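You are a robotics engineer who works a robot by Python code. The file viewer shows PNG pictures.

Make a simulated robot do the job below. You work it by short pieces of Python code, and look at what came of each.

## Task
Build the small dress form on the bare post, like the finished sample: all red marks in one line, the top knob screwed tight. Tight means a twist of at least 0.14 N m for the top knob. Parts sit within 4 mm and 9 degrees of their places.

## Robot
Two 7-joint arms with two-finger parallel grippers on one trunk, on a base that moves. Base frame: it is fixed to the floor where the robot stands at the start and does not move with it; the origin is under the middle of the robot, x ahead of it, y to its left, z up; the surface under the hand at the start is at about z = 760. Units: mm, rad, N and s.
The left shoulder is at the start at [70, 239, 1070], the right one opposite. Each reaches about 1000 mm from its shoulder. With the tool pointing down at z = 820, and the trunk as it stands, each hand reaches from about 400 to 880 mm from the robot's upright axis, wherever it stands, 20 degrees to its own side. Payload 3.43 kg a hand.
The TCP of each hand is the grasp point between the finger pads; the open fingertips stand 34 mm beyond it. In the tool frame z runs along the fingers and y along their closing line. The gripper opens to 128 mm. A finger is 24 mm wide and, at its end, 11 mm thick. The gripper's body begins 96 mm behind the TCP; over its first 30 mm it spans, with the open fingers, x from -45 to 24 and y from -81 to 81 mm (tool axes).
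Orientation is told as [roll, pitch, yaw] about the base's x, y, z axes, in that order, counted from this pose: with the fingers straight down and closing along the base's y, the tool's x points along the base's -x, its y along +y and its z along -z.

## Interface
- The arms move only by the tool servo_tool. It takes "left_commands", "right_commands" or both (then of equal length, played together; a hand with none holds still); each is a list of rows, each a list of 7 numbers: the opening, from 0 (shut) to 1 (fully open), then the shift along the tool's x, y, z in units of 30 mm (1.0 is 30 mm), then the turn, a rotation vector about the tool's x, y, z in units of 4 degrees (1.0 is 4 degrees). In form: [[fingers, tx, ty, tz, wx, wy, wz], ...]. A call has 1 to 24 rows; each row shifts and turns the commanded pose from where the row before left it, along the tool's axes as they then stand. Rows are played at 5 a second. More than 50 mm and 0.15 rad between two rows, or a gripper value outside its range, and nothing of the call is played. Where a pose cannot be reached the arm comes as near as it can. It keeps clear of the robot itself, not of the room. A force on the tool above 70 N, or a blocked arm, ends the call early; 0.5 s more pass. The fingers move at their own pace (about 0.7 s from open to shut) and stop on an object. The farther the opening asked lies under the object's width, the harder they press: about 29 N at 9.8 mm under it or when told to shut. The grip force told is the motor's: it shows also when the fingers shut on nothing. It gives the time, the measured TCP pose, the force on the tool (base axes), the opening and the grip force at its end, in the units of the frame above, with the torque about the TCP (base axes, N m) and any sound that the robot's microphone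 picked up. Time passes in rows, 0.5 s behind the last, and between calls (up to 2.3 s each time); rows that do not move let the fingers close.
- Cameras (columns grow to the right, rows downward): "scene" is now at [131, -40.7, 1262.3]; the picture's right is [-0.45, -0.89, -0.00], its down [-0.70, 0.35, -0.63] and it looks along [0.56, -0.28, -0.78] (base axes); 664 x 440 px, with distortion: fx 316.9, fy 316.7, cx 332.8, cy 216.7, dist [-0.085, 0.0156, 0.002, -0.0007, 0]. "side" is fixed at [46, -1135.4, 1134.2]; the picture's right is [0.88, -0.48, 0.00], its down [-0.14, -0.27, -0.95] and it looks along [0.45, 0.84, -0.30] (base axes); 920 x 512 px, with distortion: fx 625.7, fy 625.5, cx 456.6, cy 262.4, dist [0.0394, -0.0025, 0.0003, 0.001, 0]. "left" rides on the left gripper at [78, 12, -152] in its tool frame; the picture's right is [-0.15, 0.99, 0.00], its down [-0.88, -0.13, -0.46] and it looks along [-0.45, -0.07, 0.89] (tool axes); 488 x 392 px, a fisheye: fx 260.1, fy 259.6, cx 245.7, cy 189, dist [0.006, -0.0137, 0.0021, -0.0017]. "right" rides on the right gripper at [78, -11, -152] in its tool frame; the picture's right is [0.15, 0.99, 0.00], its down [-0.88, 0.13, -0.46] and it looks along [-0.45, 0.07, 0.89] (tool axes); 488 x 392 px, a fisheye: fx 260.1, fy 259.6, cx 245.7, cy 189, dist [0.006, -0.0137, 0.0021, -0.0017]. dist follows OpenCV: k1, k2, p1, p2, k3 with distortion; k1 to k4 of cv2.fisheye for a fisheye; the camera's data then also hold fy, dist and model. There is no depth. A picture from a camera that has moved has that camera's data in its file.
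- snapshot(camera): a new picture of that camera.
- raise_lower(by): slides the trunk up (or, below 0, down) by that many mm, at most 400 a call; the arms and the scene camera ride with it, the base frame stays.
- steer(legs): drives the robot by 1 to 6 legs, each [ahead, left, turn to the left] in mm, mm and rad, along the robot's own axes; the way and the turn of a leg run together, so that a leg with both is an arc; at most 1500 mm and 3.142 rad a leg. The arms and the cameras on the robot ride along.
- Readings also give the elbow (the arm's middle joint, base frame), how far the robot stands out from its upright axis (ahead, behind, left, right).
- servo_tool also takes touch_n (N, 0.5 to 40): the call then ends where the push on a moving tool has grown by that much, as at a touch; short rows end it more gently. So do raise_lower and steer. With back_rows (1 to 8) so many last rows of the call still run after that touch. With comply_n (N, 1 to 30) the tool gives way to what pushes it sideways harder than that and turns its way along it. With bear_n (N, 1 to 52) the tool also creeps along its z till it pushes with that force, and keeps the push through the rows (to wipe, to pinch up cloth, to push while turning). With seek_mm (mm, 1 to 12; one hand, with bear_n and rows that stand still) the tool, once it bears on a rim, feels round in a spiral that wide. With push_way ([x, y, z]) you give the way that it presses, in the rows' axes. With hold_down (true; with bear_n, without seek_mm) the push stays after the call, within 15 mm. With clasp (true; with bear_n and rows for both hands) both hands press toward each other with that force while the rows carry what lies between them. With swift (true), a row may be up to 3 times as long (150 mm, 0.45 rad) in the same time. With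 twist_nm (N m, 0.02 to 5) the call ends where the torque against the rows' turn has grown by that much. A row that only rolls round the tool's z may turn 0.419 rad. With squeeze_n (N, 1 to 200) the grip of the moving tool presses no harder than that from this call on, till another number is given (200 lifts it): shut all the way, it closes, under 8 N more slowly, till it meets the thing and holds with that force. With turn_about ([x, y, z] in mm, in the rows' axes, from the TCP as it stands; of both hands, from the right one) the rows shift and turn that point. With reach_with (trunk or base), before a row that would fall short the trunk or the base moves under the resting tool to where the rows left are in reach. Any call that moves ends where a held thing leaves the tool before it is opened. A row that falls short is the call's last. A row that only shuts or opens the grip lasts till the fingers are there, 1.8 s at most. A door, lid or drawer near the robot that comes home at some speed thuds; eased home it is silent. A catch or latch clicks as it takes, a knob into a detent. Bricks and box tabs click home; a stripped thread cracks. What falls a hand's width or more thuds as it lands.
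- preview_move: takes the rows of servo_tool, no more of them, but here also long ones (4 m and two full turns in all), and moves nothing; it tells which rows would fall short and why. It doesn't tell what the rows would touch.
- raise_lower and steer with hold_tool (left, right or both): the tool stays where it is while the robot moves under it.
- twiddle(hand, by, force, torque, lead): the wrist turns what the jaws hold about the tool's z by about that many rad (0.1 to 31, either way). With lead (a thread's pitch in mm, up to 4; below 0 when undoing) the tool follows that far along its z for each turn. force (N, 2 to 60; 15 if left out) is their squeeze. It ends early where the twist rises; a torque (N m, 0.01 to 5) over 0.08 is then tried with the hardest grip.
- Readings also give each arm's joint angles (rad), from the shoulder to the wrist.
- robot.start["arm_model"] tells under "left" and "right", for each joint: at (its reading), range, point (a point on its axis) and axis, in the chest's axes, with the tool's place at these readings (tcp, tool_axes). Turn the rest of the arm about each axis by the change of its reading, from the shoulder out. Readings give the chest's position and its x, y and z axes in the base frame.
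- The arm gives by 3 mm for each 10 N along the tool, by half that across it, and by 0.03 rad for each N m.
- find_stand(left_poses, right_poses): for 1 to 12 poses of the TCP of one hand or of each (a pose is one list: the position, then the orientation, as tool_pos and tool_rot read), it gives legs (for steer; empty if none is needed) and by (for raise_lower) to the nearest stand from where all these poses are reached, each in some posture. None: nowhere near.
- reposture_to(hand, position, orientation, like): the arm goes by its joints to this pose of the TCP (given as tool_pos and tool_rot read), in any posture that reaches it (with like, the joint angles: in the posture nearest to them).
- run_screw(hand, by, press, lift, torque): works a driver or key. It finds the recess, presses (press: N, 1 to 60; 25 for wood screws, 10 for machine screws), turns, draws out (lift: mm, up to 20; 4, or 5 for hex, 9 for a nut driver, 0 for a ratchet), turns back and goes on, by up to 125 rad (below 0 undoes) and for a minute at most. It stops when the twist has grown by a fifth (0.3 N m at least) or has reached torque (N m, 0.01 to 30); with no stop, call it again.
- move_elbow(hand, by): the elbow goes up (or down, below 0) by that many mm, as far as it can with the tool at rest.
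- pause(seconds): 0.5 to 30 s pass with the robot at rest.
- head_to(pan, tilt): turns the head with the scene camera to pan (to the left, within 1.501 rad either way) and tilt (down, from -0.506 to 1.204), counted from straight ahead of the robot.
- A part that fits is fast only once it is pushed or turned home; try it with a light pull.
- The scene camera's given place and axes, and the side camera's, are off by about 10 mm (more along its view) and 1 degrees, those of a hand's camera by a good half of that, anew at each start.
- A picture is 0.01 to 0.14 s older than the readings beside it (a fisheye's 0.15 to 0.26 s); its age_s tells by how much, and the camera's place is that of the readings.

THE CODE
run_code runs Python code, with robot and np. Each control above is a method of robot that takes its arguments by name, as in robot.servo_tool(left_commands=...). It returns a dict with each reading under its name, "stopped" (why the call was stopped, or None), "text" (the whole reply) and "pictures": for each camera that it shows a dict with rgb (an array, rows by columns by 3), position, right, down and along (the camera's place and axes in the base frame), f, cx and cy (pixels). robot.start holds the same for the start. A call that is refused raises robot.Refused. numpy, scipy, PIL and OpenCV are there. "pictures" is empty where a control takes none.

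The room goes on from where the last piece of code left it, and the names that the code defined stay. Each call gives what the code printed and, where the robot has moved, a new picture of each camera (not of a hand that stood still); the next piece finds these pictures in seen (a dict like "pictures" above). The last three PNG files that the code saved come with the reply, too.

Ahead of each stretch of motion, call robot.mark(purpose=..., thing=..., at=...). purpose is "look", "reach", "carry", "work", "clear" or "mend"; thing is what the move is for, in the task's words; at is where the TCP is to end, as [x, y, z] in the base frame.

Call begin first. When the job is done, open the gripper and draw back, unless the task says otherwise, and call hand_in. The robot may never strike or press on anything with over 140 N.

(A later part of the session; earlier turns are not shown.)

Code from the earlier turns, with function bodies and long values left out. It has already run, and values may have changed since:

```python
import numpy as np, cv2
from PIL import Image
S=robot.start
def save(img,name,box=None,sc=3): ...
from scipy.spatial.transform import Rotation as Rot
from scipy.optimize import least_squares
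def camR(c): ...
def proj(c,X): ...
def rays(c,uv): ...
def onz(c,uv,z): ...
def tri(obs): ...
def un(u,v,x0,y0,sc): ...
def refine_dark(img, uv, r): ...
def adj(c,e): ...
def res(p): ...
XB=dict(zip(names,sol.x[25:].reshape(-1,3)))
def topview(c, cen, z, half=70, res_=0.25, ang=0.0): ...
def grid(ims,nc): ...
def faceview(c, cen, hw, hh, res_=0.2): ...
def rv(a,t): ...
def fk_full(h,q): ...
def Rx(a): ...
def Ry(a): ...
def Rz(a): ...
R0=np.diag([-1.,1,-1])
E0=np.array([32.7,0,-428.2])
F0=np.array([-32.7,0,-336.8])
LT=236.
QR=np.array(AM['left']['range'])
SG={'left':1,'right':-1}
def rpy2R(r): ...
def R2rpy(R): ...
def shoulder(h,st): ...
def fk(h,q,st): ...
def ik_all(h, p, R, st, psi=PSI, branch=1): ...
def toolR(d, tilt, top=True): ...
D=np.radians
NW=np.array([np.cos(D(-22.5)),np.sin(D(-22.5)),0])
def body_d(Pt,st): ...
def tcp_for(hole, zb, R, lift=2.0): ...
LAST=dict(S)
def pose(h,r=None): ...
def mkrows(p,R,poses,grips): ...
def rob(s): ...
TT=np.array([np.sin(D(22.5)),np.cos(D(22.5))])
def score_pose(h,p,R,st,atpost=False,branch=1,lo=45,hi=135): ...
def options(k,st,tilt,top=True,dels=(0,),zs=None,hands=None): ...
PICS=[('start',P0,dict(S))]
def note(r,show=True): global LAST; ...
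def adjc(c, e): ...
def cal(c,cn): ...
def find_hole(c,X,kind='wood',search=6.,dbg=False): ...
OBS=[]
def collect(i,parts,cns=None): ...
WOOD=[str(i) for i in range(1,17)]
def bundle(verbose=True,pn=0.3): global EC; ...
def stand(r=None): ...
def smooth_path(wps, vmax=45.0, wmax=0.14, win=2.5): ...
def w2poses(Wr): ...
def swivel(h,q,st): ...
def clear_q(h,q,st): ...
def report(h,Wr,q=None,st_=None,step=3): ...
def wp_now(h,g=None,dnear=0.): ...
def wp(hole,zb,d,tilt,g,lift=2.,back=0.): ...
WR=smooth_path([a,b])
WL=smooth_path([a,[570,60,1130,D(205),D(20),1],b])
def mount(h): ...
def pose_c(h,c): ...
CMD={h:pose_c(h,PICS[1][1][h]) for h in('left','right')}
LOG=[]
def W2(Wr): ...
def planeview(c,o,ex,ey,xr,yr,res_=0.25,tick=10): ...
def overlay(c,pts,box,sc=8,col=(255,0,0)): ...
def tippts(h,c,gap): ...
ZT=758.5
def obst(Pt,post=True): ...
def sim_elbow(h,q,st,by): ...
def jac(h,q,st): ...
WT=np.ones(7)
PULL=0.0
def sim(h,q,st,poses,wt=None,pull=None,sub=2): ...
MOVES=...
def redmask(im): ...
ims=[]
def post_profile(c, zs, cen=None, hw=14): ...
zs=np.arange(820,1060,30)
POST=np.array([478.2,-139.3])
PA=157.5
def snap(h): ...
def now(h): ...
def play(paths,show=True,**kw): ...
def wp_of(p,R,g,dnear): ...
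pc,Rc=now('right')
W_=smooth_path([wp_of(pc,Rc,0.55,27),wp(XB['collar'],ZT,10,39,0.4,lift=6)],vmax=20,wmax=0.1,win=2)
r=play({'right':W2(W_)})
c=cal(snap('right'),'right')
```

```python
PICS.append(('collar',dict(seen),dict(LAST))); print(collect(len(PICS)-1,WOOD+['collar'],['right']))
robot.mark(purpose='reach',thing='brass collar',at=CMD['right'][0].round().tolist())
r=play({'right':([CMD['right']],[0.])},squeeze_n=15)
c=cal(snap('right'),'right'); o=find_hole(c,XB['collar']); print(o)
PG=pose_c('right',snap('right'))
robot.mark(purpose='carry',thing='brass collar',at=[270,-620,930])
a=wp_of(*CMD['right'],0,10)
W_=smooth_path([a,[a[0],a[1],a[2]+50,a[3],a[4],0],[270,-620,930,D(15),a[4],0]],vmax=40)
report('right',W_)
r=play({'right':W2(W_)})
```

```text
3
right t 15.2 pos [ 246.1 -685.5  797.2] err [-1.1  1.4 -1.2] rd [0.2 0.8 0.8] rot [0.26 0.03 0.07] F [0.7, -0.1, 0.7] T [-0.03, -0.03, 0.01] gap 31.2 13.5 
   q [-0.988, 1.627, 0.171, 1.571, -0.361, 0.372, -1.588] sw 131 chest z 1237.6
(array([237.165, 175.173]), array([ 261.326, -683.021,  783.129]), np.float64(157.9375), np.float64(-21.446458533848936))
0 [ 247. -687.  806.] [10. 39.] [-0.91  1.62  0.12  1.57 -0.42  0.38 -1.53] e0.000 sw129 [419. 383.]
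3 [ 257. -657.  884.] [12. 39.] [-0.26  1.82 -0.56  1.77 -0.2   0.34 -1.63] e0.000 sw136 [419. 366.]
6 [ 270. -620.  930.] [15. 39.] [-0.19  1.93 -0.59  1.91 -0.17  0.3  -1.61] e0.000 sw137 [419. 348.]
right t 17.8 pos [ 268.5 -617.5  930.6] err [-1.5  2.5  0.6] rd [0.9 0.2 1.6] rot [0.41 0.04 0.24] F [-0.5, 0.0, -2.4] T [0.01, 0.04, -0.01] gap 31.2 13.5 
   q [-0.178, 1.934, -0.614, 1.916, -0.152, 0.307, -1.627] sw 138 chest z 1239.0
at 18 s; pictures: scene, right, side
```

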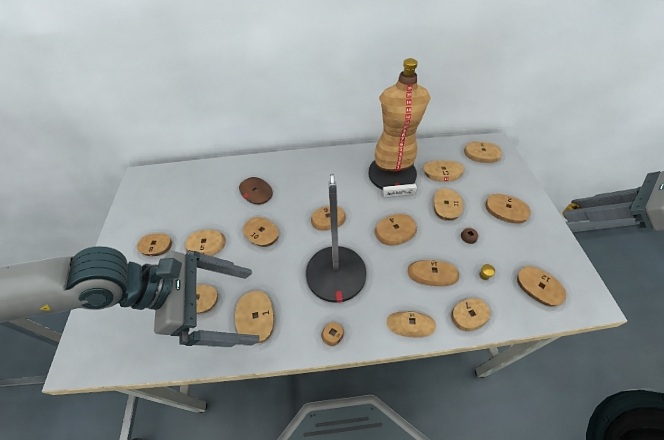

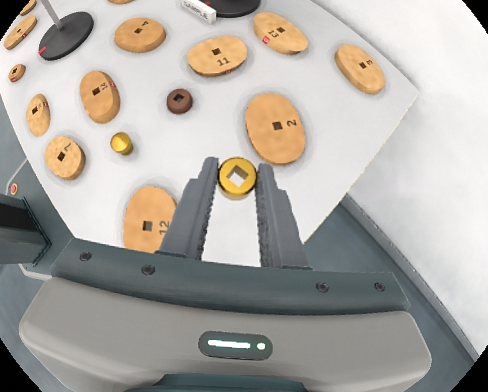

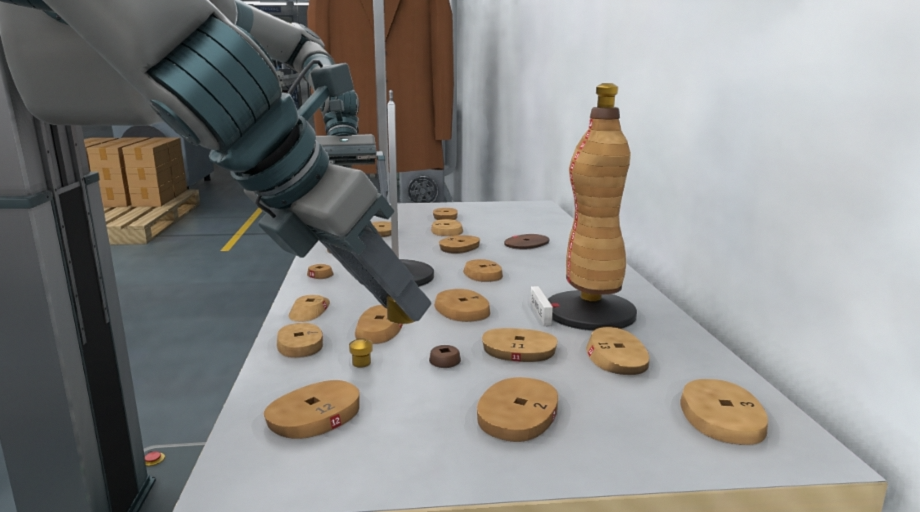

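```python
PICS.append(('collar_up',dict(seen),dict(LAST))); print(collect(len(PICS)-1,WOOD,['right']))
q0=np.array(LAST['right_joint angles']); st=stand(); p0=fk('right',q0,st)[0]
for P_,d in(((400,-380,1130),75),((380,-430,1130),70),((420,-340,1150),85),((350,-480,1100),55)):
    R=toolR(D(d),D(39)); Q,El,W,Sh=ik_all('right',np.array(P_,float),R,st)
    for sw in(65,80):
        q1=Q[sw//5]; tr=[fk('right',q0+(q1-q0)*t,st) for t in np.linspace(0,1,21)]; pp=np.array([t[0] for t in tr])
        u=(np.array(P_)-p0); u/=np.linalg.norm(u); dev=np.linalg.norm((pp-p0)-np.outer((pp-p0)@u,u),axis=1).max()
        cl=np.array([clear_q('right',q0+(q1-q0)*t,st) for t in np.linspace(0,1,21)]).min(0)
        print(P_,d,sw,q1.round(2),'dev %.0f zmin %.0f'%(dev,pp[:,2].min()),cl.round(),pp[10].round())
R=toolR(D(75),D(39)); Q,El,W,Sh=ik_all('right',np.array((400,-380,1130.)),R,st)
for sw in(65,80):
    c=[[400,-380,1130,D(75),D(39),0],wp(POST,1100,99,39,0.),wp(POST,785,99,39,0.)]
    q2=report('right',smooth_path(c),Q[sw//5],step=4)
    c=[c[-1],wp(POST,785,99,39,1,back=70),wp(POST+[150,-60],900,60,39,1),wp(XB['plate'],ZT,16,39,1,lift=70),wp(XB['plate'],ZT,16,39,1),wp(XB['plate'],ZT+80,16,39,1),wp(POST+[130,-30],1100,55,39,0.),wp(POST,1100,67.5,39,0.),wp(POST,810,67.5,39,0.)]
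    print('plate'); q2=report('right',smooth_path(c),q2,step=3)
```

```text
9
(400, -380, 1130) 75 65 [ 1.12  1.09 -0.75  1.95 -1.08  1.58 -0.81] dev 31 zmin 933 [271. 157.] [ 345. -451. 1034.]
(400, -380, 1130) 75 80 [ 1.51  1.19 -1.28  1.95 -0.96  1.38 -0.93] dev 28 zmin 933 [271. 156.] [ 344. -469. 1023.]
(380, -430, 1130) 70 65 [ 1.02  1.18 -0.64  1.91 -1.08  1.61 -0.85] dev 31 zmin 933 [303. 170.] [ 338. -474. 1040.]
(380, -430, 1130) 70 80 [ 1.49  1.29 -1.27  1.91 -0.95  1.41 -0.98] dev 27 zmin 933 [302. 169.] [ 331. -495. 1028.]
(420, -340, 1150) 85 65 [ 1.26  0.97 -0.87  1.91 -1.03  1.63 -0.86] dev 31 zmin 933 [245. 158.] [ 359. -438. 1035.]
(420, -340, 1150) 85 80 [ 1.59  1.06 -1.33  1.91 -0.91  1.44 -0.99] dev 33 zmin 933 [243. 147.] [ 361. -452. 1025.]
(350, -480, 1100) 55 65 [ 0.58  1.27 -0.23  1.96 -1.17  1.53 -0.77] dev 38 zmin 933 [336. 196.] [ 331. -484. 1035.]
(350, -480, 1100) 55 80 [ 1.06  1.44 -0.87  1.96 -1.05  1.32 -0.88] dev 23 zmin 933 [340. 197.] [ 317. -514. 1027.]
0 [ 403. -371. 1130.] [76. 39.] [ 1.12  1.07 -0.75  1.96 -1.09  1.58 -0.8 ] e0.000 sw65 [267. 157.]
4 [ 456. -224. 1134.] [92. 39.] [ 1.24  0.7  -0.87  1.96 -1.15  1.6  -0.7 ] e0.000 sw61 [192.  74.]
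8 [ 481. -154. 1032.] [99. 39.] [ 1.11  0.55 -1.    1.92 -1.32  1.54 -0.83] e0.000 sw62 [73. 60.]
12 [ 481. -154.  857.] [99. 39.] [ 0.87  0.55 -1.11  1.78 -1.54  1.39 -1.08] e0.000 sw64 [57. 29.]
14 [ 481. -154.  821.] [99. 39.] [ 0.83  0.54 -1.13  1.73 -1.57  1.36 -1.15] e0.000 sw65 [57. 29.]
plate
0 [ 482. -160.  829.] [99. 39.] [ 0.84  0.55 -1.12  1.73 -1.55  1.37 -1.15] e0.000 sw65 [63. 35.]
3 [ 520. -201.  890.] [90. 39.] [ 0.92  0.59 -1.05  1.73 -1.5   1.38 -1.02] e0.000 sw64 [84. 41.]
6 [ 602. -208.  925.] [66. 39.] [ 0.98  0.55 -1.02  1.69 -1.67  1.25 -0.61] e0.000 sw62 [80. 40.]
9 [ 696. -153.  906.] [42. 39.] [ 0.99  0.34 -1.07  1.58 -2.07  1.14 -0.1 ] e0.000 sw58 [99. 70.]
12 [787. -82. 858.] [20. 39.] [ 0.97  0.03 -1.11  1.26 -2.48  1.08  0.32] e0.000 sw52 [ 29. 122.]
15 [799. -72. 849.] [17. 39.] [ 0.97 -0.02 -1.11  1.19 -2.54  1.06  0.37] e0.000 sw51 [ 18. 117.]
18 [ 738. -105.  957.] [28. 39.] [ 1.05  0.18 -1.05  1.55 -2.29  1.26  0.24] e0.000 sw54 [ 58. 114.]
21 [ 660. -148. 1057.] [43. 39.] [ 1.14  0.36 -0.95  1.78 -1.95  1.4   0.05] e0.000 sw56 [111.  66.]
24 [ 569. -173. 1133.] [58. 39.] [ 1.21  0.49 -0.83  1.95 -1.63  1.52 -0.09] e0.000 sw55 [153.  31.]
27 [ 475. -154. 1100.] [67. 39.] [ 1.1   0.59 -0.81  2.2  -1.55  1.51 -0.11] e0.000 sw55 [119.  69.]
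30 [ 472. -153.  969.] [67. 39.] [ 0.85  0.63 -0.9   2.18 -1.77  1.37 -0.29] e0.000 sw58 [57. 49.]
33 [ 472. -153.  856.] [67. 39.] [ 0.67  0.64 -0.98  2.06 -1.91  1.23 -0.47] e0.000 sw60 [57. 29.]
34 [ 472. -153.  846.] [67. 39.] [ 0.66  0.63 -0.98  2.05 -1.92  1.21 -0.48] e0.000 sw60 [57. 29.]
0 [ 403. -371. 1130.] [76. 39.] [ 1.51  1.17 -1.29  1.96 -0.96  1.38 -0.92] e0.000 sw80 [267. 157.]
4 [ 456. -224. 1134.] [92. 39.] [ 1.54  0.82 -1.31  1.96 -0.99  1.34 -0.85] e0.000 sw80 [192.  74.]
8 [ 481. -154. 1032.] [99. 39.] [ 1.41  0.65 -1.41  1.92 -1.14  1.24 -0.93] e0.000 sw82 [73. 60.]
12 [ 481. -154.  857.] [99. 39.] [ 1.16  0.61 -1.53  1.78 -1.33  1.09 -1.13] e0.000 sw85 [57. 29.]
14 [ 481. -154.  821.] [99. 39.] [ 1.11  0.6  -1.55  1.73 -1.36  1.06 -1.18] e0.000 sw85 [57. 29.]
plate
0 [ 482. -160.  829.] [99. 39.] [ 1.12  0.61 -1.54  1.73 -1.34  1.07 -1.18] e0.000 sw85 [63. 35.]
3 [ 520. -201.  890.] [90. 39.] [ 1.21  0.67 -1.49  1.73 -1.29  1.09 -1.07] e0.000 sw85 [84. 41.]
6 [ 602. -208.  925.] [66. 39.] [ 1.28  0.63 -1.49  1.69 -1.44  0.92 -0.62] e0.000 sw85 [80. 40.]
9 [ 696. -153.  906.] [42. 39.] [ 1.3   0.42 -1.57  1.58 -1.86  0.79  0.07] e0.000 sw86 [103.  70.]
12 [787. -82. 858.] [20. 39.] [ 1.23  0.09 -1.56  1.26 -2.26  0.85  0.6 ] e0.000 sw81 [ 50. 122.]
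15 [799. -72. 849.] [17. 39.] [ 1.21  0.04 -1.56  1.19 -2.3   0.85  0.65] e0.000 sw80 [ 39. 117.]
18 [ 738. -105.  957.] [28. 39.] [ 1.35  0.27 -1.52  1.55 -2.08  0.94  0.49] e0.000 sw83 [ 78. 114.]
21 [ 660. -148. 1057.] [43. 39.] [ 1.48  0.48 -1.44  1.78 -1.73  1.    0.17] e0.000 sw83 [111.  66.]
24 [ 569. -173. 1133.] [58. 39.] [ 1.56  0.65 -1.34  1.95 -1.42  1.11 -0.11] e0.000 sw81 [153.  31.]
27 [ 475. -154. 1100.] [67. 39.] [ 1.49  0.76 -1.34  2.2  -1.42  1.07 -0.15] e0.000 sw81 [119.  69.]
30 [ 472. -153.  969.] [67. 39.] [ 1.28  0.77 -1.46  2.18 -1.67  0.94 -0.22] e0.000 sw84 [57. 49.]
33 [ 472. -153.  856.] [67. 39.] [ 1.1   0.74 -1.55  2.06 -1.82  0.81 -0.32] e0.000 sw86 [57. 29.]
34 [ 472. -153.  846.] [67. 39.] [ 1.09  0.74 -1.56  2.05 -1.83  0.8  -0.34] e0.000 sw86 [57. 29.]
at 18 s; pictures: none, as the robot has not moved
```

```python
P_=np.array([430,-320,1150.]); R=toolR(D(87),D(39)); Q,El,W,Sh=ik_all('right',P_,R,stand(),psi=np.array([D(82)]))
robot.mark(purpose='carry',thing='brass collar',at=P_.tolist())
r=note(robot.reposture_to(hand='right',position=P_.tolist(),orientation=R2rpy(R).tolist(),like=Q[0].tolist()),False)
print(r['stopped'],r['time_s'],r['right_joint angles'],Q[0],swivel('right',r['right_joint angles'],stand()),r['right_finger_gap'])
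CMD['right']=(P_,R); pc,Rc=now('right'); print((pc-P_).round(2),np.degrees(Rot.from_matrix(Rc@R.T).as_rotvec()).round(2),pose('right')[0]-pc)
```

```text
None 24.6 [1.587, 1.016, -1.321, 1.92, -0.909, 1.426, -0.963] [ 1.63   1.016 -1.39   1.905 -0.892  1.404 -0.999] 79.80472367215089 31.2
[-0.36  0.9  -0.44] [ 0.21  0.24 -0.13] [ 0.86  -0.501  0.236]
at 25 s; pictures: scene, right, side
```

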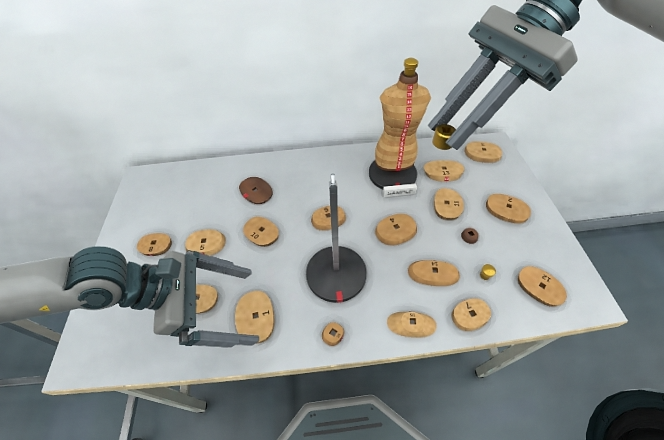

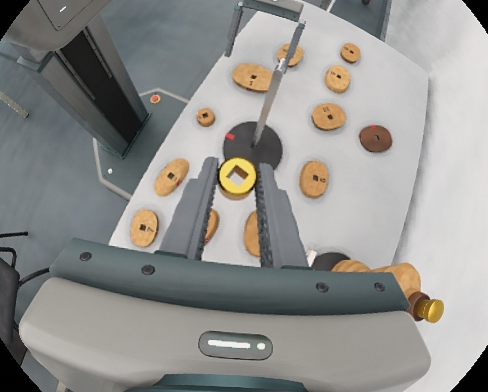

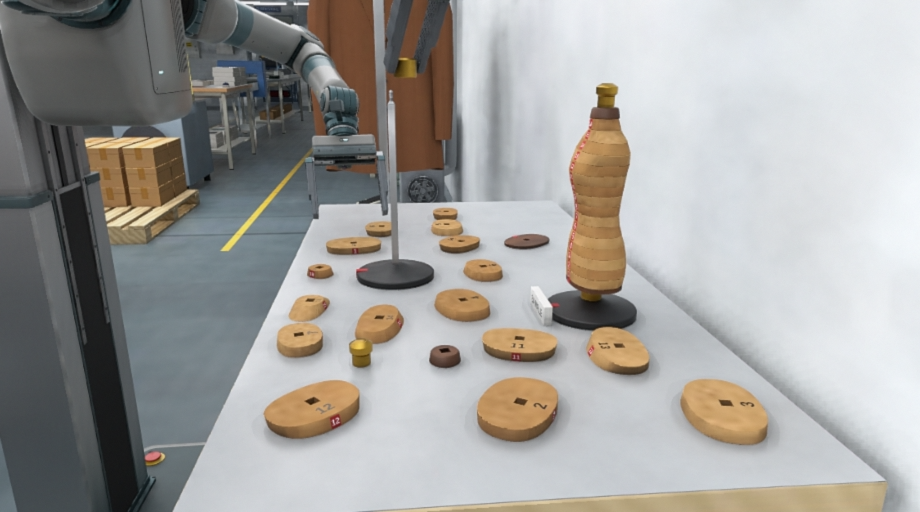

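```python
PICS.append(('near',dict(seen),dict(LAST))); print(collect(len(PICS)-1,WOOD,['right']))
OBS[:]=[o for o in OBS if o[2]!='tip']; tipx=XB['tip'].copy()
def bundle2(pn=0.4):
    XB['tip']=tipx; bundle(pn=pn)
bundle2()
rows_=[]
for i,cn,zz in((0,'scene',zs),(1,'scene',zs),(0,'side',[820,850,880,1000,1030]),(0,'right',[880,910,940,1000,1030]),(5,'right',[930,960,990,1010,1030,1045]),(5,'scene',zs),(4,'right',[830,850,870]),(2,'left',[830,850,870])):
    o,rt=post_profile(cal(PICS[i][1][cn],cn),zz); print(i,cn,rt.round(2),o[:,0].round(1),o[:,1].round(1))
c=cal(seen['right'],'right'); cg=cal(PICS[3][1]['right'],'right')
def inhand_view(h,Pg,img):
    t,M=mount(h); c=dict(seen[h] if h in seen else snap(h)); R=Pg[1]@M
    c['position']=Pg[0]+Pg[1]@t; c['right'],c['down'],c['along']=R.T; c['rgb']=img; return cal(c,h)
cv_=inhand_view('right',PG,seen['right']['rgb'])
Xh=onz(cv_,[(237.165,175.173)],XB['collar'][2])[0]; print(Xh,XB['collar'])
def draw_sq(im,half,rs,cen,Xh,ang,s=13.,col=(255,0,0)):
    im=im.copy()
    for k in range(4):
        a=D(ang+45+90*k); x=Xh[:2]+s/np.sqrt(2)*np.array([np.cos(a),np.sin(a)])-cen[:2]
        cv2.circle(im,(int((half-x[1])/rs),int((half-x[0])/rs)),3,col,-1)
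    return im
a=draw_sq(topview(cv_,Xh,Xh[2],25,0.08),25,0.08,Xh,Xh,-21.3)
b_=faceview(c,(*POST,1065),25,25,0.08)
Image.fromarray(np.hstack([a,b_])).save('a.png')
```

```text
8
ztop 774.51 +- 0.88 px rms 0.073 137
scene [-13.11   2.09   1.7 ] [-0.11 -0.87  1.28] sd [0.74 0.79 1.15]
side [8.06 0.61 1.61] [-0.15  0.45 -0.15] sd [1.04 1.06 0.95]
left [ 2.34  4.96 -5.62] [-0.26 -0.07 -0.59] sd [0.62 0.8  1.12]
right [  6.97  -1.24 -15.  ] [-0.05  0.19  0.3 ] sd [0.39 0.49 1.02]
  (0, 'left') 10 [ 0.09 -0.22 -0.12] [ 0.19 -0.33  0.36]
  (0, 'right') 12 [-0.04 -0.76 -0.31] [ 0.59 -0.13  0.03]
  (0, 'scene') 17 [-0.01 -0.07  0.09] [ 0.05 -0.03 -0.03]
  (1, 'left') 13 [ 0.26  0.37 -0.29] [-0.14  0.63 -0.88]
  (1, 'right') 13 [ 0.34  0.36 -0.02] [-0.33  0.32  0.28]
  (1, 'scene') 16 [-0.03  0.02 -0.  ] [-0.02  0.05  0.14]
  (2, 'left') 4 [-0.34 -0.07  0.4 ] [-0.06 -0.19  0.21]
  (2, 'right') 5 [-0.35  0.1   1.25] [-0.13  0.02 -0.57]
  (2, 'scene') 15 [ 0.02  0.06 -0.08] [-0.03 -0.04 -0.08]
  (3, 'right') 3 [-0.21 -0.21 -0.37] [ 0.17 -0.08 -0.11]
  (4, 'right') 9 [ 0.71  0.06 -0.25] [0.02 0.12 0.56]
  (5, 'right') 8 [-0.17  0.19  0.25] [-0.23 -0.22 -0.16]
outliers []
tip [ 477.07 -139.41 1085.02]
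0 scene [-0.31 -0.95  0.  ] [-1.  -1.2 -1.3 -1.3 -1.3 -1.  -1.1 -1. ] [12.7 12.1 12.7 12.4 11.7 12.6 12.6 12.5]
1 scene [-0.45 -0.89  0.  ] [-0.8 -0.6  1.2 -0.5  0.2 -0.5 -0.5 -0.2] [13.4 12.6 18.  12.2 11.7 12.  12.7 12.4]
0 side [ 0.92 -0.39  0.  ] [-0.4 -0.3 -0.3 -0.4 -0.6] [12.2 11.6 12.  11.1 12.1]
0 right [ 0.89 -0.45  0.  ] [-0.   0.1 -0.1 -0.2 -0.3] [12.1 12.4 12.8 12.7 12.9]
5 right [ 0.97 -0.25  0.  ] [ 0.   0.1 -0.1  0.3  0.3 -0.1] [12.2 13.9 13.2 12.9 13.7 13.3]
5 scene [-0.46 -0.89  0.  ] [-0.5 -0.5  2.9 -0.5 -0.3 -0.4 -0.5 -0.4] [13.1 13.  16.4 12.2 12.2 12.6 12.2 12.1]
4 right [ 0.89 -0.45  0.  ] [-0.9 -1.   0.4] [12.4 12.3 15.8]
2 left [-1.   -0.03  0.  ] [0.4 0.4 1.1] [15.6 15.8 17.4]
[ 260.806 -683.375  784.45 ] [ 261.107 -684.633  784.45 ]
at 25 s; pictures: a.png
```

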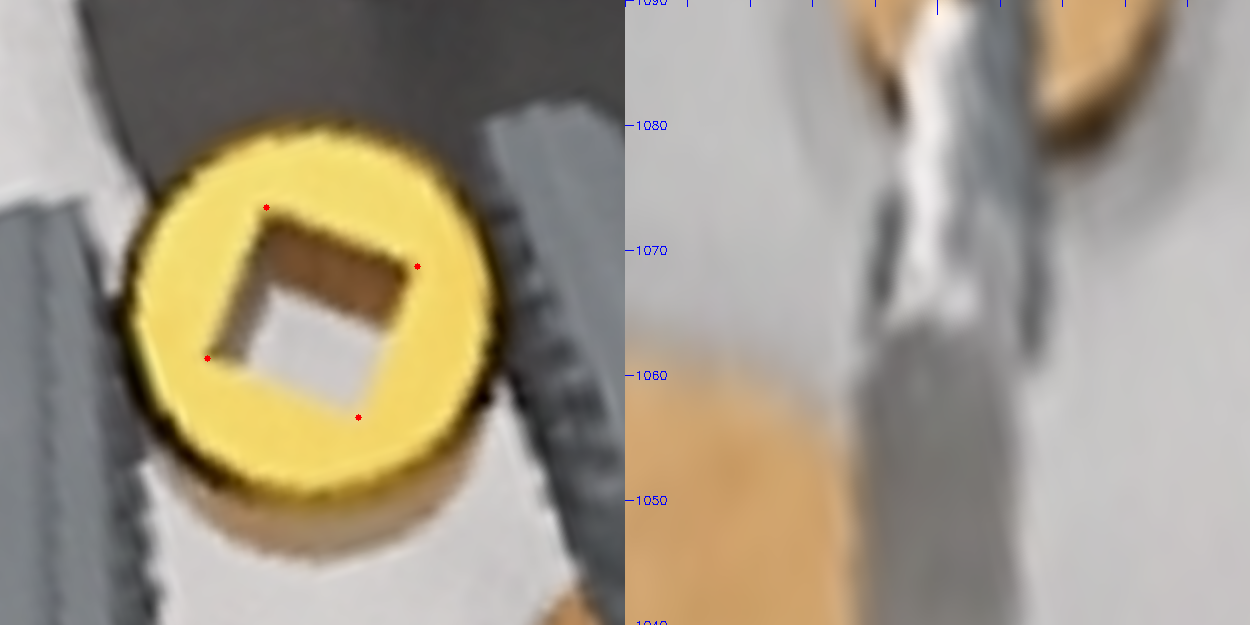

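```python
ZT=759.6; POST=np.array([478.3,-138.7]); ZTIP=1086.5
ZB={'collar':ZT+25,'plate':ZT+50,'cap':ZT+57+240}; ZB.update({str(i):ZT+57+15*(i-1) for i in range(1,17)})
def held(h,Pg,Xh,ang,thick):
    return dict(h=h,Rg=Pg[1],t=Pg[1].T@(Xh-Pg[0]),ang=ang,th=thick,Pg=Pg,Xh=Xh)
def tgt(H,zb,xy=None,ang=None):
    xy=POST if xy is None else xy; R=Rz(D((PA if ang is None else ang)-H['ang']))@H['Rg']
    return np.array([xy[0],xy[1],zb+H['th']])-R@H['t'],R
def hole_now(H,P):
    top=P[0]+P[1]@H['t']; Rr=P[1]@H['Rg'].T; ax=Rr[:,2]; m=Rr@np.array([np.cos(D(H['ang'])),np.sin(D(H['ang'])),0])
    return top-H['th']*ax,np.degrees(np.arctan2(m[1],m[0]))%360,np.degrees(ax[:2])
def pose_path(P,ends,vmax=45.,wmax=0.14,win=2.5):
    # rounded, eased path through full poses
    ps=[P]+list(ends); vm=np.broadcast_to(vmax,len(ends))
    T=[max(np.linalg.norm(b[0]-a[0])/v,Rot.from_matrix(b[1]@a[1].T).magnitude()/wmax,1e-3) for a,b,v in zip(ps,ps[1:],vm)]
    ts=np.r_[0,np.cumsum(T)]; n=int(np.ceil(ts[-1]+win-1e-6)); tt=np.arange(1,n+1)/n*(ts[-1]+win)
    from scipy.spatial.transform import Slerp
    sl=Slerp(ts,Rot.from_matrix([p[1] for p in ps])); X=np.array([p[0] for p in ps]); out=[]
    for t in tt:
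        u=np.clip(t-np.linspace(0,win,15),0,ts[-1])
        out.append((np.array([np.interp(u,ts,X[:,j]).mean() for j in range(3)]),sl(u).mean().as_matrix()))
    return out
def rep(h,poses,q=None,step=3,st_=None,quiet=False):
    st_=st_ or stand(); Q=sim(h,LAST[h+'_joint angles'] if q is None else q,st_,poses); cl=np.array([clear_q(h,x[:7],st_) for x in Q])
    if not quiet:
        for i in list(range(0,len(Q)-1,step))+[len(Q)-1]: print(i,poses[i][0].round(),Q[i,:7].round(2),'e%.3f'%Q[i,7],'sw%.0f'%swivel(h,Q[i,:7],st_),cl[i].round())
    print('rows',len(Q),'min clear arm/hand',cl.min(0).round(),'max e %.3f'%Q[:,7].max(),'limit margin',np.minimum(Q[:,:7]-QR[:,0],QR[:,1]-Q[:,:7]).min(0).round(2),'end sw %.0f'%swivel(h,Q[-1,:7],st_))
    return Q[-1,:7]
H=held('right',PG,Xh,-21.3+90,25.)
Pt=tgt(H,ZTIP+7); print(Pt[0],np.degrees(wp_of(*Pt,0,90)[3:5]))
ps=pose_path(CMD['right'],[tgt(H,ZTIP+22,POST+[-5,-30]),Pt],vmax=[35,15]); rep('right',ps,quiet=True)
robot.mark(purpose='carry',thing='brass collar',at=Pt[0].round().tolist())
r=play({'right':(ps,[0]*len(ps))})
def check_top(H,extra=None):
    h=H['h']; c=snap(h); P=pose_c(h,c); hb,an,ti=hole_now(H,P); print('hole bottom',hb.round(2),'off',(hb[:2]-POST).round(2),'ang %.1f'%an,'tilt',ti.round(2))
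    ims=[]
    for cn in('scene','side'):
        cc=cal(snap(cn),cn); im=faceview(cc,(*POST,ZTIP+8),60,40,0.15); im[:,400]=(255,0,0); ims.append(im)
    cc=cal(c,h); im=topview(cc,POST,ZTIP,20,0.075); cv2.drawMarker(im,(266,266),(255,0,0),cv2.MARKER_CROSS,20,1); ims.append(im[:ims[0].shape[0]])
    n=min(i.shape[0] for i in ims); Image.fromarray(np.hstack([i[:n] for i in ims])).save('a.png'); return P
P=check_top(H)
```

```text
[ 480.129 -153.496 1131.299] [98.867 39.017]
rows 9 min clear arm/hand [145.  71.] max e 0.000 limit margin [1.37 1.04 1.19 0.59 1.88 0.58 2.03] end sw 82
right t 27.6 pos [ 479.2 -154.6 1131.2] err [-0.9 -1.1 -0.1] rd [1.1 0.6 0.1] rot [ 0.41  0.28 -0.03] F [0.1, -0.3, -2.3] T [-0.03, 0.01, 0.01] gap 31.2 13.8 
   q [1.597, 0.644, -1.382, 1.913, -0.969, 1.297, -0.864] sw 83 chest z 1236.3
hole bottom [ 477.19 -139.49 1093.51] off [-1.11 -0.79] ang 157.5 tilt [ 0.28 -0.41]
at 28 s; pictures: scene, right, side
```

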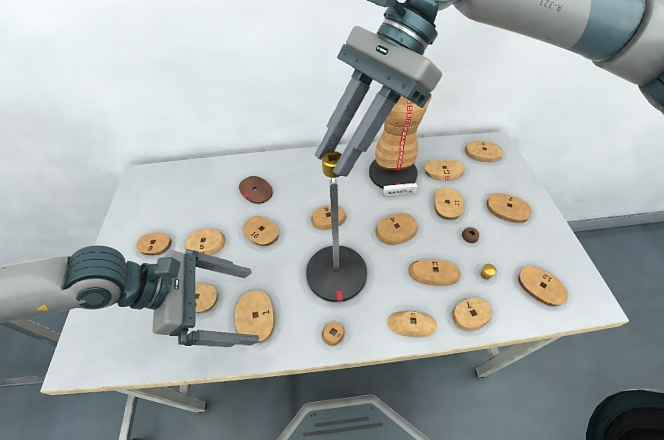

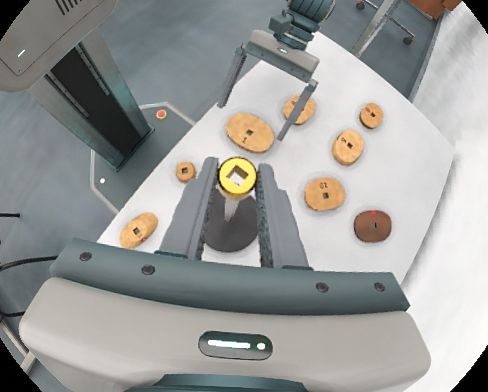

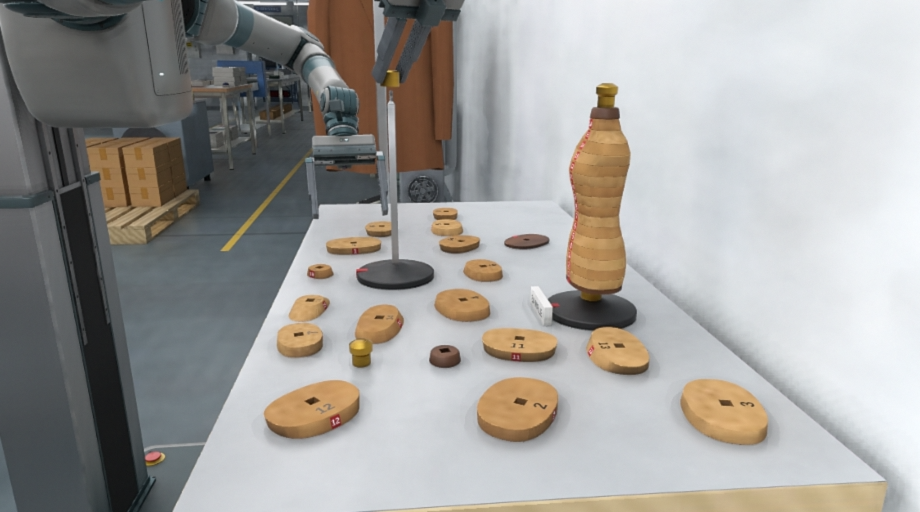

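View /workdir/runs/start0/a.png

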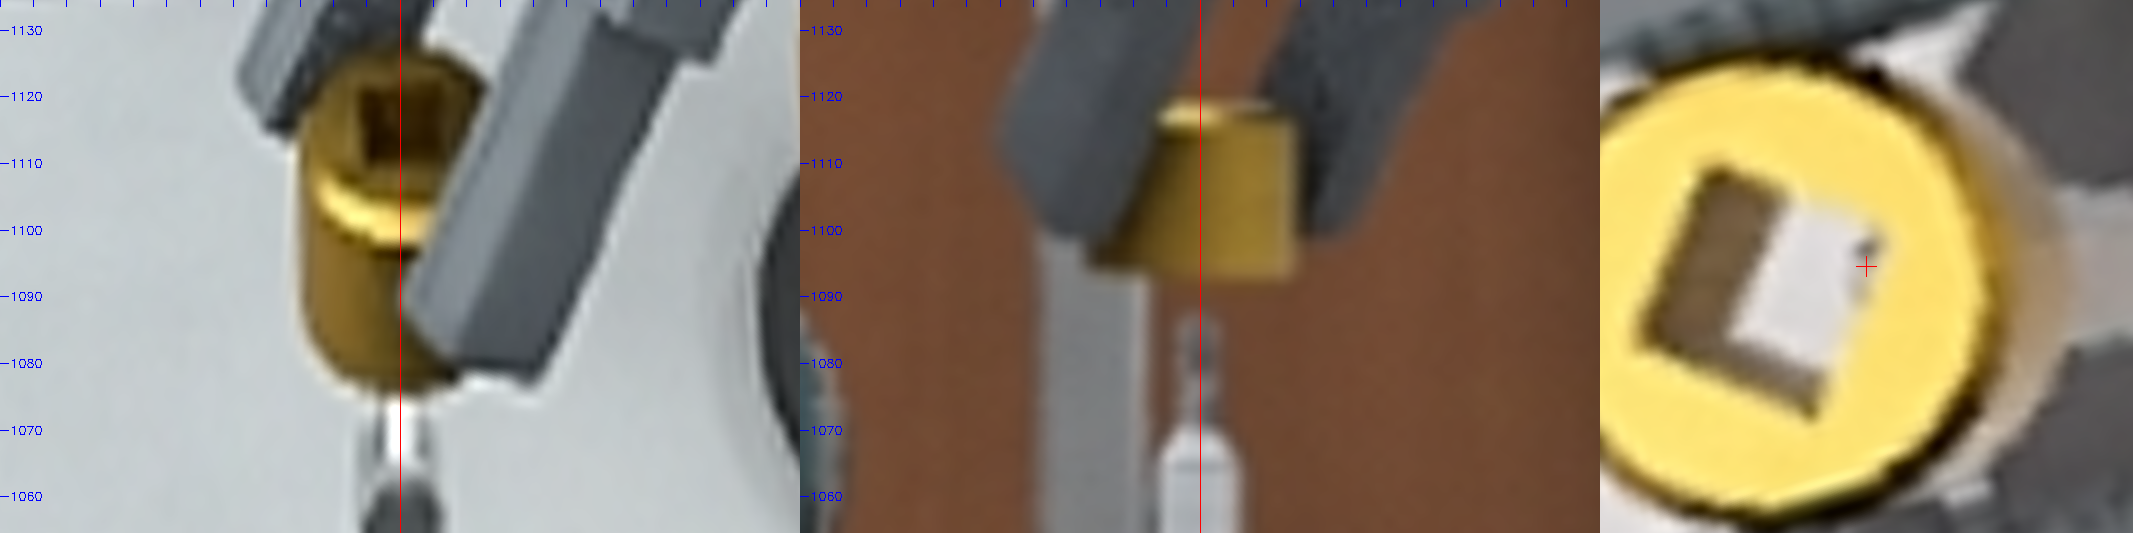

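```python
def line(P,dv,step):
    dv=np.array(dv,float); n=int(np.ceil(np.linalg.norm(dv)/step)); return [(P[0]+dv*(i+1)/n,P[1]) for i in range(n)]
F0_=np.array(LAST['right_ft_force'])
P1=(CMD['right'][0]+np.array([1.15,0,-4]),Rot.from_rotvec(D([-0.3,-0.2,0])).as_matrix()@CMD['right'][1])
P1=(P1[0]+(CMD['right'][1]-P1[1])@H['t'],P1[1])
ps=[P1]+line(P1,[0,0,-52],5)
robot.mark(purpose='carry',thing='brass collar',at=ps[-1][0].round().tolist())
r=play({'right':(ps+[ps[-1]]*2,[0]*(len(ps)+2))},touch_n=8)
print(hole_now(H,now('right')))
```

```text
right t 30.6 pos [ 481.4 -155.  1075.8] err [ 0.2 -1.5  0.4] rd [0.4 0.5 0.2] rot [-0.05  0.16 -0.03] F [-0.4, 0.0, -1.2] T [0.03, 0.0, 0.01] gap 31.2 14.0 
   q [1.515, 0.648, -1.421, 1.934, -1.059, 1.251, -0.89] sw 84 chest z 1236.3
(array([ 479.626, -140.405, 1037.941]), np.float64(157.46842995818847), array([-0.038,  0.35 ]))
at 31 s; pictures: scene, right, side
```

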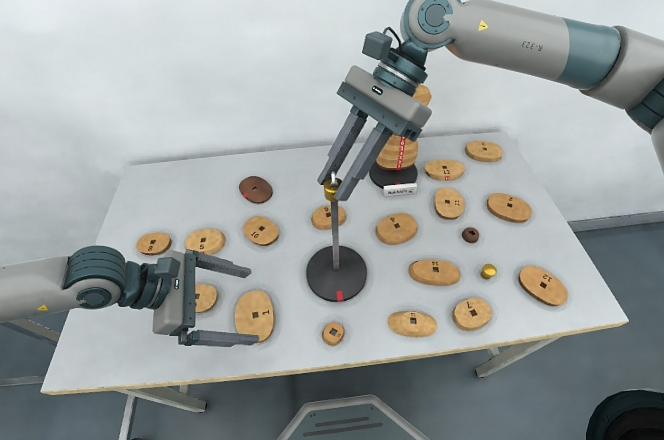

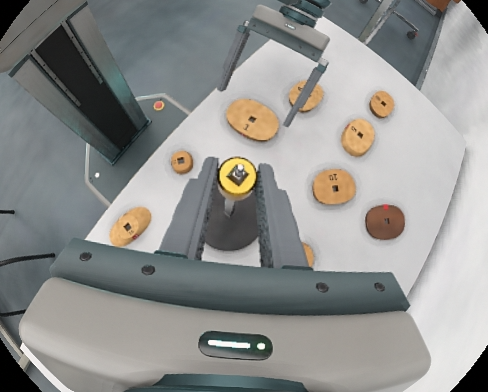

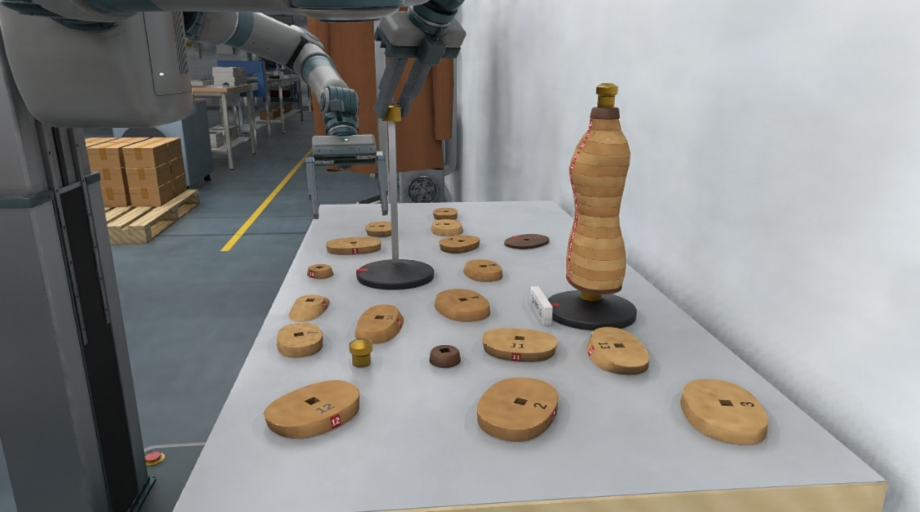

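```python
def pnp(c,cn,parts,prior=1.0):
    cc=cal(c,cn); ob=[]
    for k in parts:
        X=XB[k]; v=X-cc['position']; L=np.linalg.norm(v); uv=proj(cc,X)[0]; Hh,W_=cc['rgb'].shape[:2]
        if not(8<uv[0]<W_-8 and 8<uv[1]<Hh-8) or v@cc['along']/L<0.55 or 13/L*cc['f']*(-v[2]/L)<2.2: continue
        o=find_hole(cc,X)
        if o is not None: ob.append((X,o[0]))
    if len(ob)<2: return None
    X=np.array([o[0] for o in ob]); U=np.array([o[1] for o in ob])
    so=least_squares(lambda e:np.r_[((proj(adj(cc,e),X)-U)/0.12).ravel(),e[:3]/prior,e[3:]/0.0015],np.zeros(6),x_scale=[1,1,1,.002,.002,.002],loss='soft_l1')
    return so.x,len(ob)
e,n=pnp(seen['right'],'right',WOOD); print(n,e[:3].round(2),(e[3:]*1000).round(2),'at hole',(e[:3]+np.cross(e[3:],np.array([*POST,1050])-seen['right']['position'])).round(2))
zb=hole_now(H,now('right'))[0][2]
ps=line(CMD['right'],[0,0,ZB['collar']-4-zb],12); rep('right',ps,quiet=True)
robot.mark(purpose='carry',thing='brass collar',at=(ps[-1][0]+[0,0,4]).round().tolist())
r=play({'right':(ps,[0]*len(ps))},touch_n=6)
print(hole_now(H,now('right')))
```

```text
6 [-1.47  1.03 -0.29] [2.45 0.53 0.87] at hole [-1.62  1.5  -0.16]
rows 22 min clear arm/hand [56. 28.] max e 0.000 limit margin [1.48 1.   0.97 0.59 1.52 0.77 1.83] end sw 87
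right t 41.7 pos [ 481.8 -154.4  822.3] err [ 0.5 -1.   4.3] rd [0.  0.4 0.6] rot [ 0.11  0.06 -0.1 ] F [1.6, 0.4, 0.6] T [0.06, -0.03, 0.0] gap 31.1 13.8 
   q [1.148, 0.604, -1.593, 1.752, -1.344, 1.03, -1.161] sw 87 chest z 1238.8
NOTE stopped in row 22 (right hand): the force on the tool changed by as much as was asked; the commanded pose now lies on the row's line, as far along as the tool got {'stopped in row 22 (right hand)': "the force on the tool changed by as much as was asked; the commanded pose now lies on the row's line, as far along as the tool got"}
(array([ 480.059, -139.732,  784.49 ]), np.float64(157.39751322663713), array([-0.141,  0.189]))
at 42 s; pictures: scene, right, side
```

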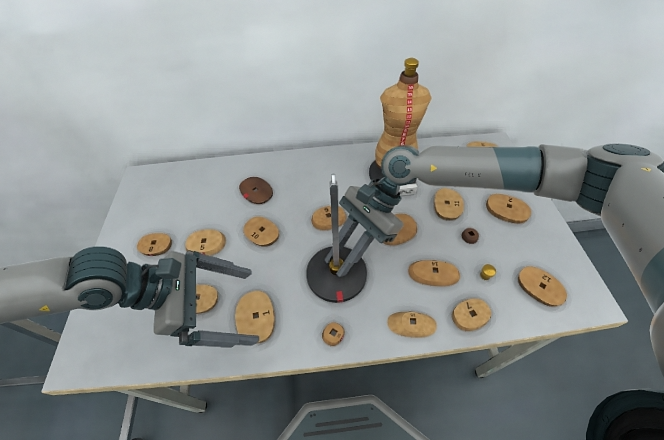

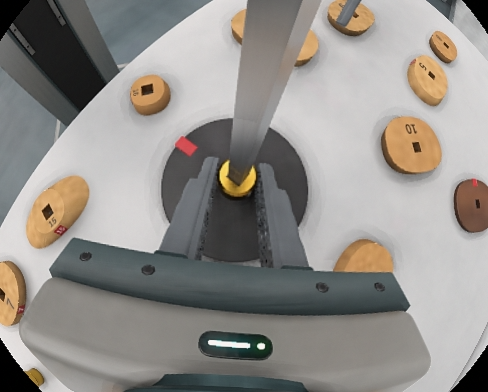

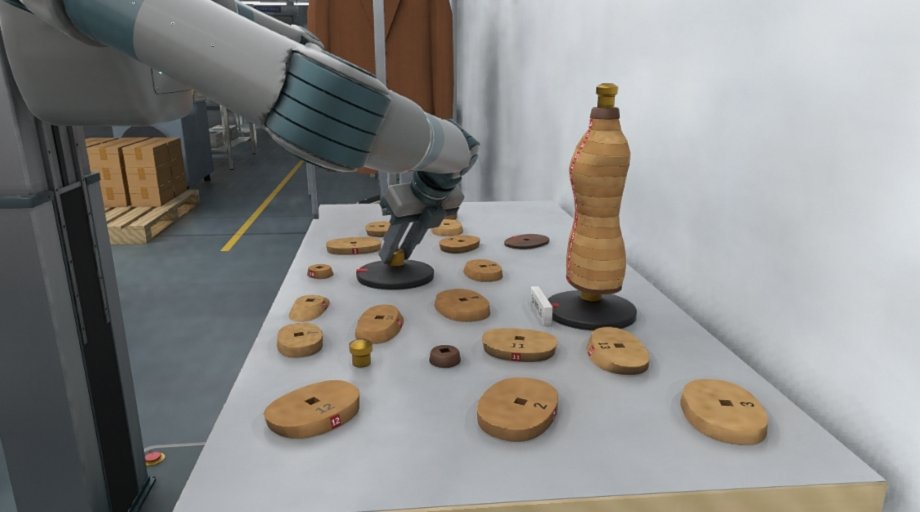

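```python
def P_of(w): return (np.array(w[:3],float),toolR(w[3],w[4]))
def back(P,s,up=0.): return (P[0]-s*P[1][:,2]+np.array([0,0,up]),P[1])
def gramp(n,g0,g1,i0,i1): return np.interp(np.arange(n),[i0,i1],[g0,g1])
print(XB['plate'])
P=CMD['right']; Ppre=P_of(wp(XB['plate'],ZT,16,39,1,lift=45))
ps=pose_path(P,[back(P,70),P_of(wp(POST+[150,-50],880,60,39,1)),Ppre],vmax=[30,45,45]); rep('right',ps)
gs=np.r_[0.42,0.42,gramp(len(ps),0.42,0.82,3,9)]; ps=[P,P]+ps
print(robot.preview_move(right_commands=mkrows(*P,ps,gs))['text'])
robot.mark(purpose='clear',thing='brass collar',at=back(P,70)[0].round().tolist())
robot.mark(purpose='reach',thing='dark base plate',at=Ppre[0].round().tolist())
r=play({'right':(ps,gs)})
```

```text
[817.379 -64.878 767.462]
0 [ 482. -158.  827.] [ 1.15  0.61 -1.59  1.74 -1.33  1.04 -1.18] e0.000 sw87 [61. 33.]
3 [ 500. -194.  875.] [ 1.22  0.66 -1.54  1.74 -1.26  1.09 -1.16] e0.000 sw87 [88. 61.]
6 [ 572. -200.  902.] [ 1.27  0.64 -1.54  1.7  -1.36  0.93 -0.8 ] e0.000 sw87 [81. 19.]
9 [ 656. -176.  901.] [ 1.31  0.51 -1.6   1.64 -1.67  0.76 -0.22] e0.000 sw89 [92. 60.]
12 [ 750. -108.  861.] [ 1.26  0.23 -1.61  1.4  -2.13  0.78  0.44] e0.000 sw85 [ 71. 126.]
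15 [803. -69. 839.] [ 1.21  0.03 -1.59  1.16 -2.3   0.83  0.67] e0.000 sw81 [ 38. 115.]
rows 16 min clear arm/hand [38. 12.] max e 0.000 limit margin [1.65 0.43 0.94 0.77 0.56 0.92 1.81] end sw 81
every row is in reach
right t 46.0 pos [803.3 -69.6 839.9] err [ 0.4 -0.6  1.3] rd [-0.8  0.8  1.6] rot [0.02 0.01 0.29] F [0.7, 0.5, 0.6] T [0.02, 0.03, -0.03] gap 104.6 0.0 
   q [1.204, 0.035, -1.562, 1.183, -2.316, 0.852, 0.667] sw 80 chest z 1238.0
at 46 s; pictures: scene, right, side
```

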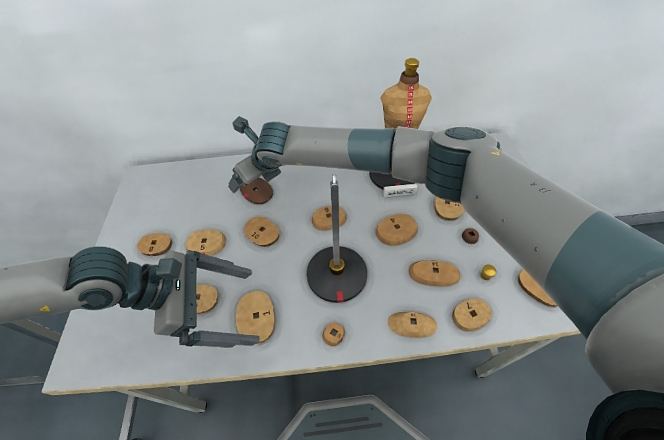

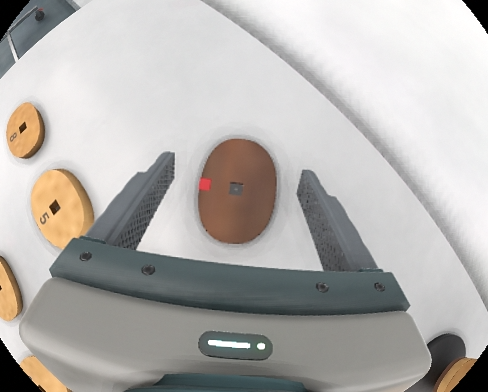

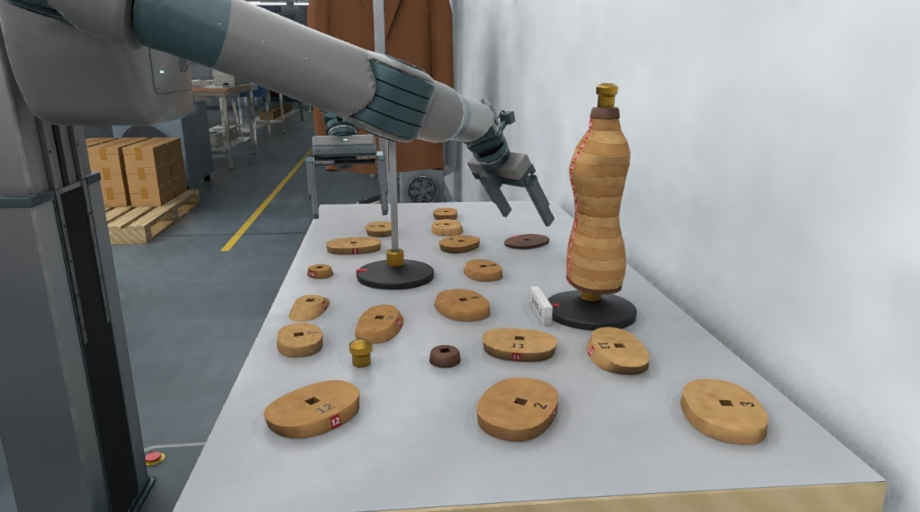

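```python
def samp(c,X):
    uv=proj(c,X.reshape(-1,3)).reshape(X.shape[0],-1,2).astype(np.float32)
    return cv2.remap(np.ascontiguousarray(c['rgb']).astype(np.float32),uv[...,0],uv[...,1],cv2.INTER_CUBIC)
def fit_square(c,X,ang,rng=(2.5,1.2,1.0)):
    # fits the top edge of the square hole in the plane z=X[2]
    X=np.array(X,float)
    for w in rng:
        us=6.4+np.arange(-w-0.6,w+0.61,0.05); vs=np.linspace(-4.2,4.2,15); off=[]; sl=[]
        for k in range(4):
            a=D(ang+90*k); n=np.array([np.cos(a),np.sin(a),0]); t=np.array([-n[1],n[0],0])
            g=samp(c,X+us[None,:,None]*n+vs[:,None,None]*t)
            gr=np.linalg.norm(np.gradient(cv2.GaussianBlur(g,(21,3),0),axis=1),axis=2); m=gr.mean(0); m[:12]=0; m[-12:]=0; j=m.argmax(); kk=np.arange(j-12,j+13).clip(0,len(us)-1)
            e=(us[kk]*gr[:,kk]**3).sum(1)/(gr[:,kk]**3).sum(1); pf=np.polyfit(vs,e,1); off.append(pf[1]); sl.append(pf[0])
        a=D(ang); n=np.array([np.cos(a),np.sin(a),0]); t=np.array([-n[1],n[0],0])
        X=X+n*(off[0]-off[2])/2+t*(off[1]-off[3])/2; ang-=np.degrees(np.mean(sl))
    return X,ang,(round(off[0]+off[2],2),round(off[1]+off[3],2))
def outline(c,X,ang):
    rs=0.25; half=68; im=topview(c,X,X[2],half,rs).astype(np.float32); ch=(im[...,0]-im[...,2])/(im.sum(2)+30)
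    n=ch.shape[0]; yy,xx=np.mgrid[:n,:n]; gx=half-(yy+.5)*rs; gy=half-(xx+.5)*rs; rr=np.hypot(gx,gy)
    m=(ch>0.5*np.median(ch[(rr>10)&(rr<13)]))|(rr<11); m=cv2.morphologyEx(m.astype(np.uint8),cv2.MORPH_CLOSE,np.ones((5,5),np.uint8))
    _,l=cv2.connectedComponents(m); m=(l==l[n//2,n//2]).astype(np.uint8)
    cn=max(cv2.findContours(m,cv2.RETR_EXTERNAL,cv2.CHAIN_APPROX_NONE)[0],key=len); m=cv2.fillPoly(np.zeros_like(m),[cv2.convexHull(cn)],1)>0
    x,y=gx[m],gy[m]; z=(x-x.mean())+1j*(y-y.mean()); a=np.degrees(np.angle((z**2).sum())/2)+90; a=ang+(a-ang+90)%180-90
    f=x*np.cos(D(a))+y*np.sin(D(a)); s=-x*np.sin(D(a))+y*np.cos(D(a))
    return a,np.round([f.min(),f.max(),s.min(),s.max()],1)
def measure(c,X,ang,name='a.png'):
    o=find_hole(c,np.array(X,float))
    if o is not None: X=o[1]
    Xh,a,sz=fit_square(c,X,ang); a2,ext=outline(c,Xh,a)
    print('hole',Xh.round(2),'ang %.1f'%a,'size',sz,'| outline ang %.1f'%a2,'back/front/right/left',ext,'| blob',None if o is None else (o[1][:2].round(2),round(o[3],1)))
    im=draw_sq(topview(c,Xh,Xh[2],68,0.2),68,0.2,Xh,Xh,a)
    cv2.line(im,(340,340),(int(340-300*np.sin(D(a2))),int(340-300*np.cos(D(a2)))),(0,0,255),1)
    if name: Image.fromarray(im).save(name)
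    return Xh,a,a2,ext
c=cal(seen['right'],'right'); print(pnp(seen['right'],'right',WOOD))
Xh,a1,a2,ext=measure(c,[*XB['plate'][:2],ZT+7.5],106)
```

```text
(array([-2.607,  1.224,  0.717,  0.002,  0.   ,  0.013]), 2)
hole [820.52 -67.25 767.1 ] ang 108.4 size (np.float64(12.92), np.float64(13.24)) | outline ang 105.0 back/front/right/left [-40.5  38.4 -54.2  55.3] | blob (array([820.45, -67.31]), np.float64(17.2))
at 46 s; pictures: a.png
```

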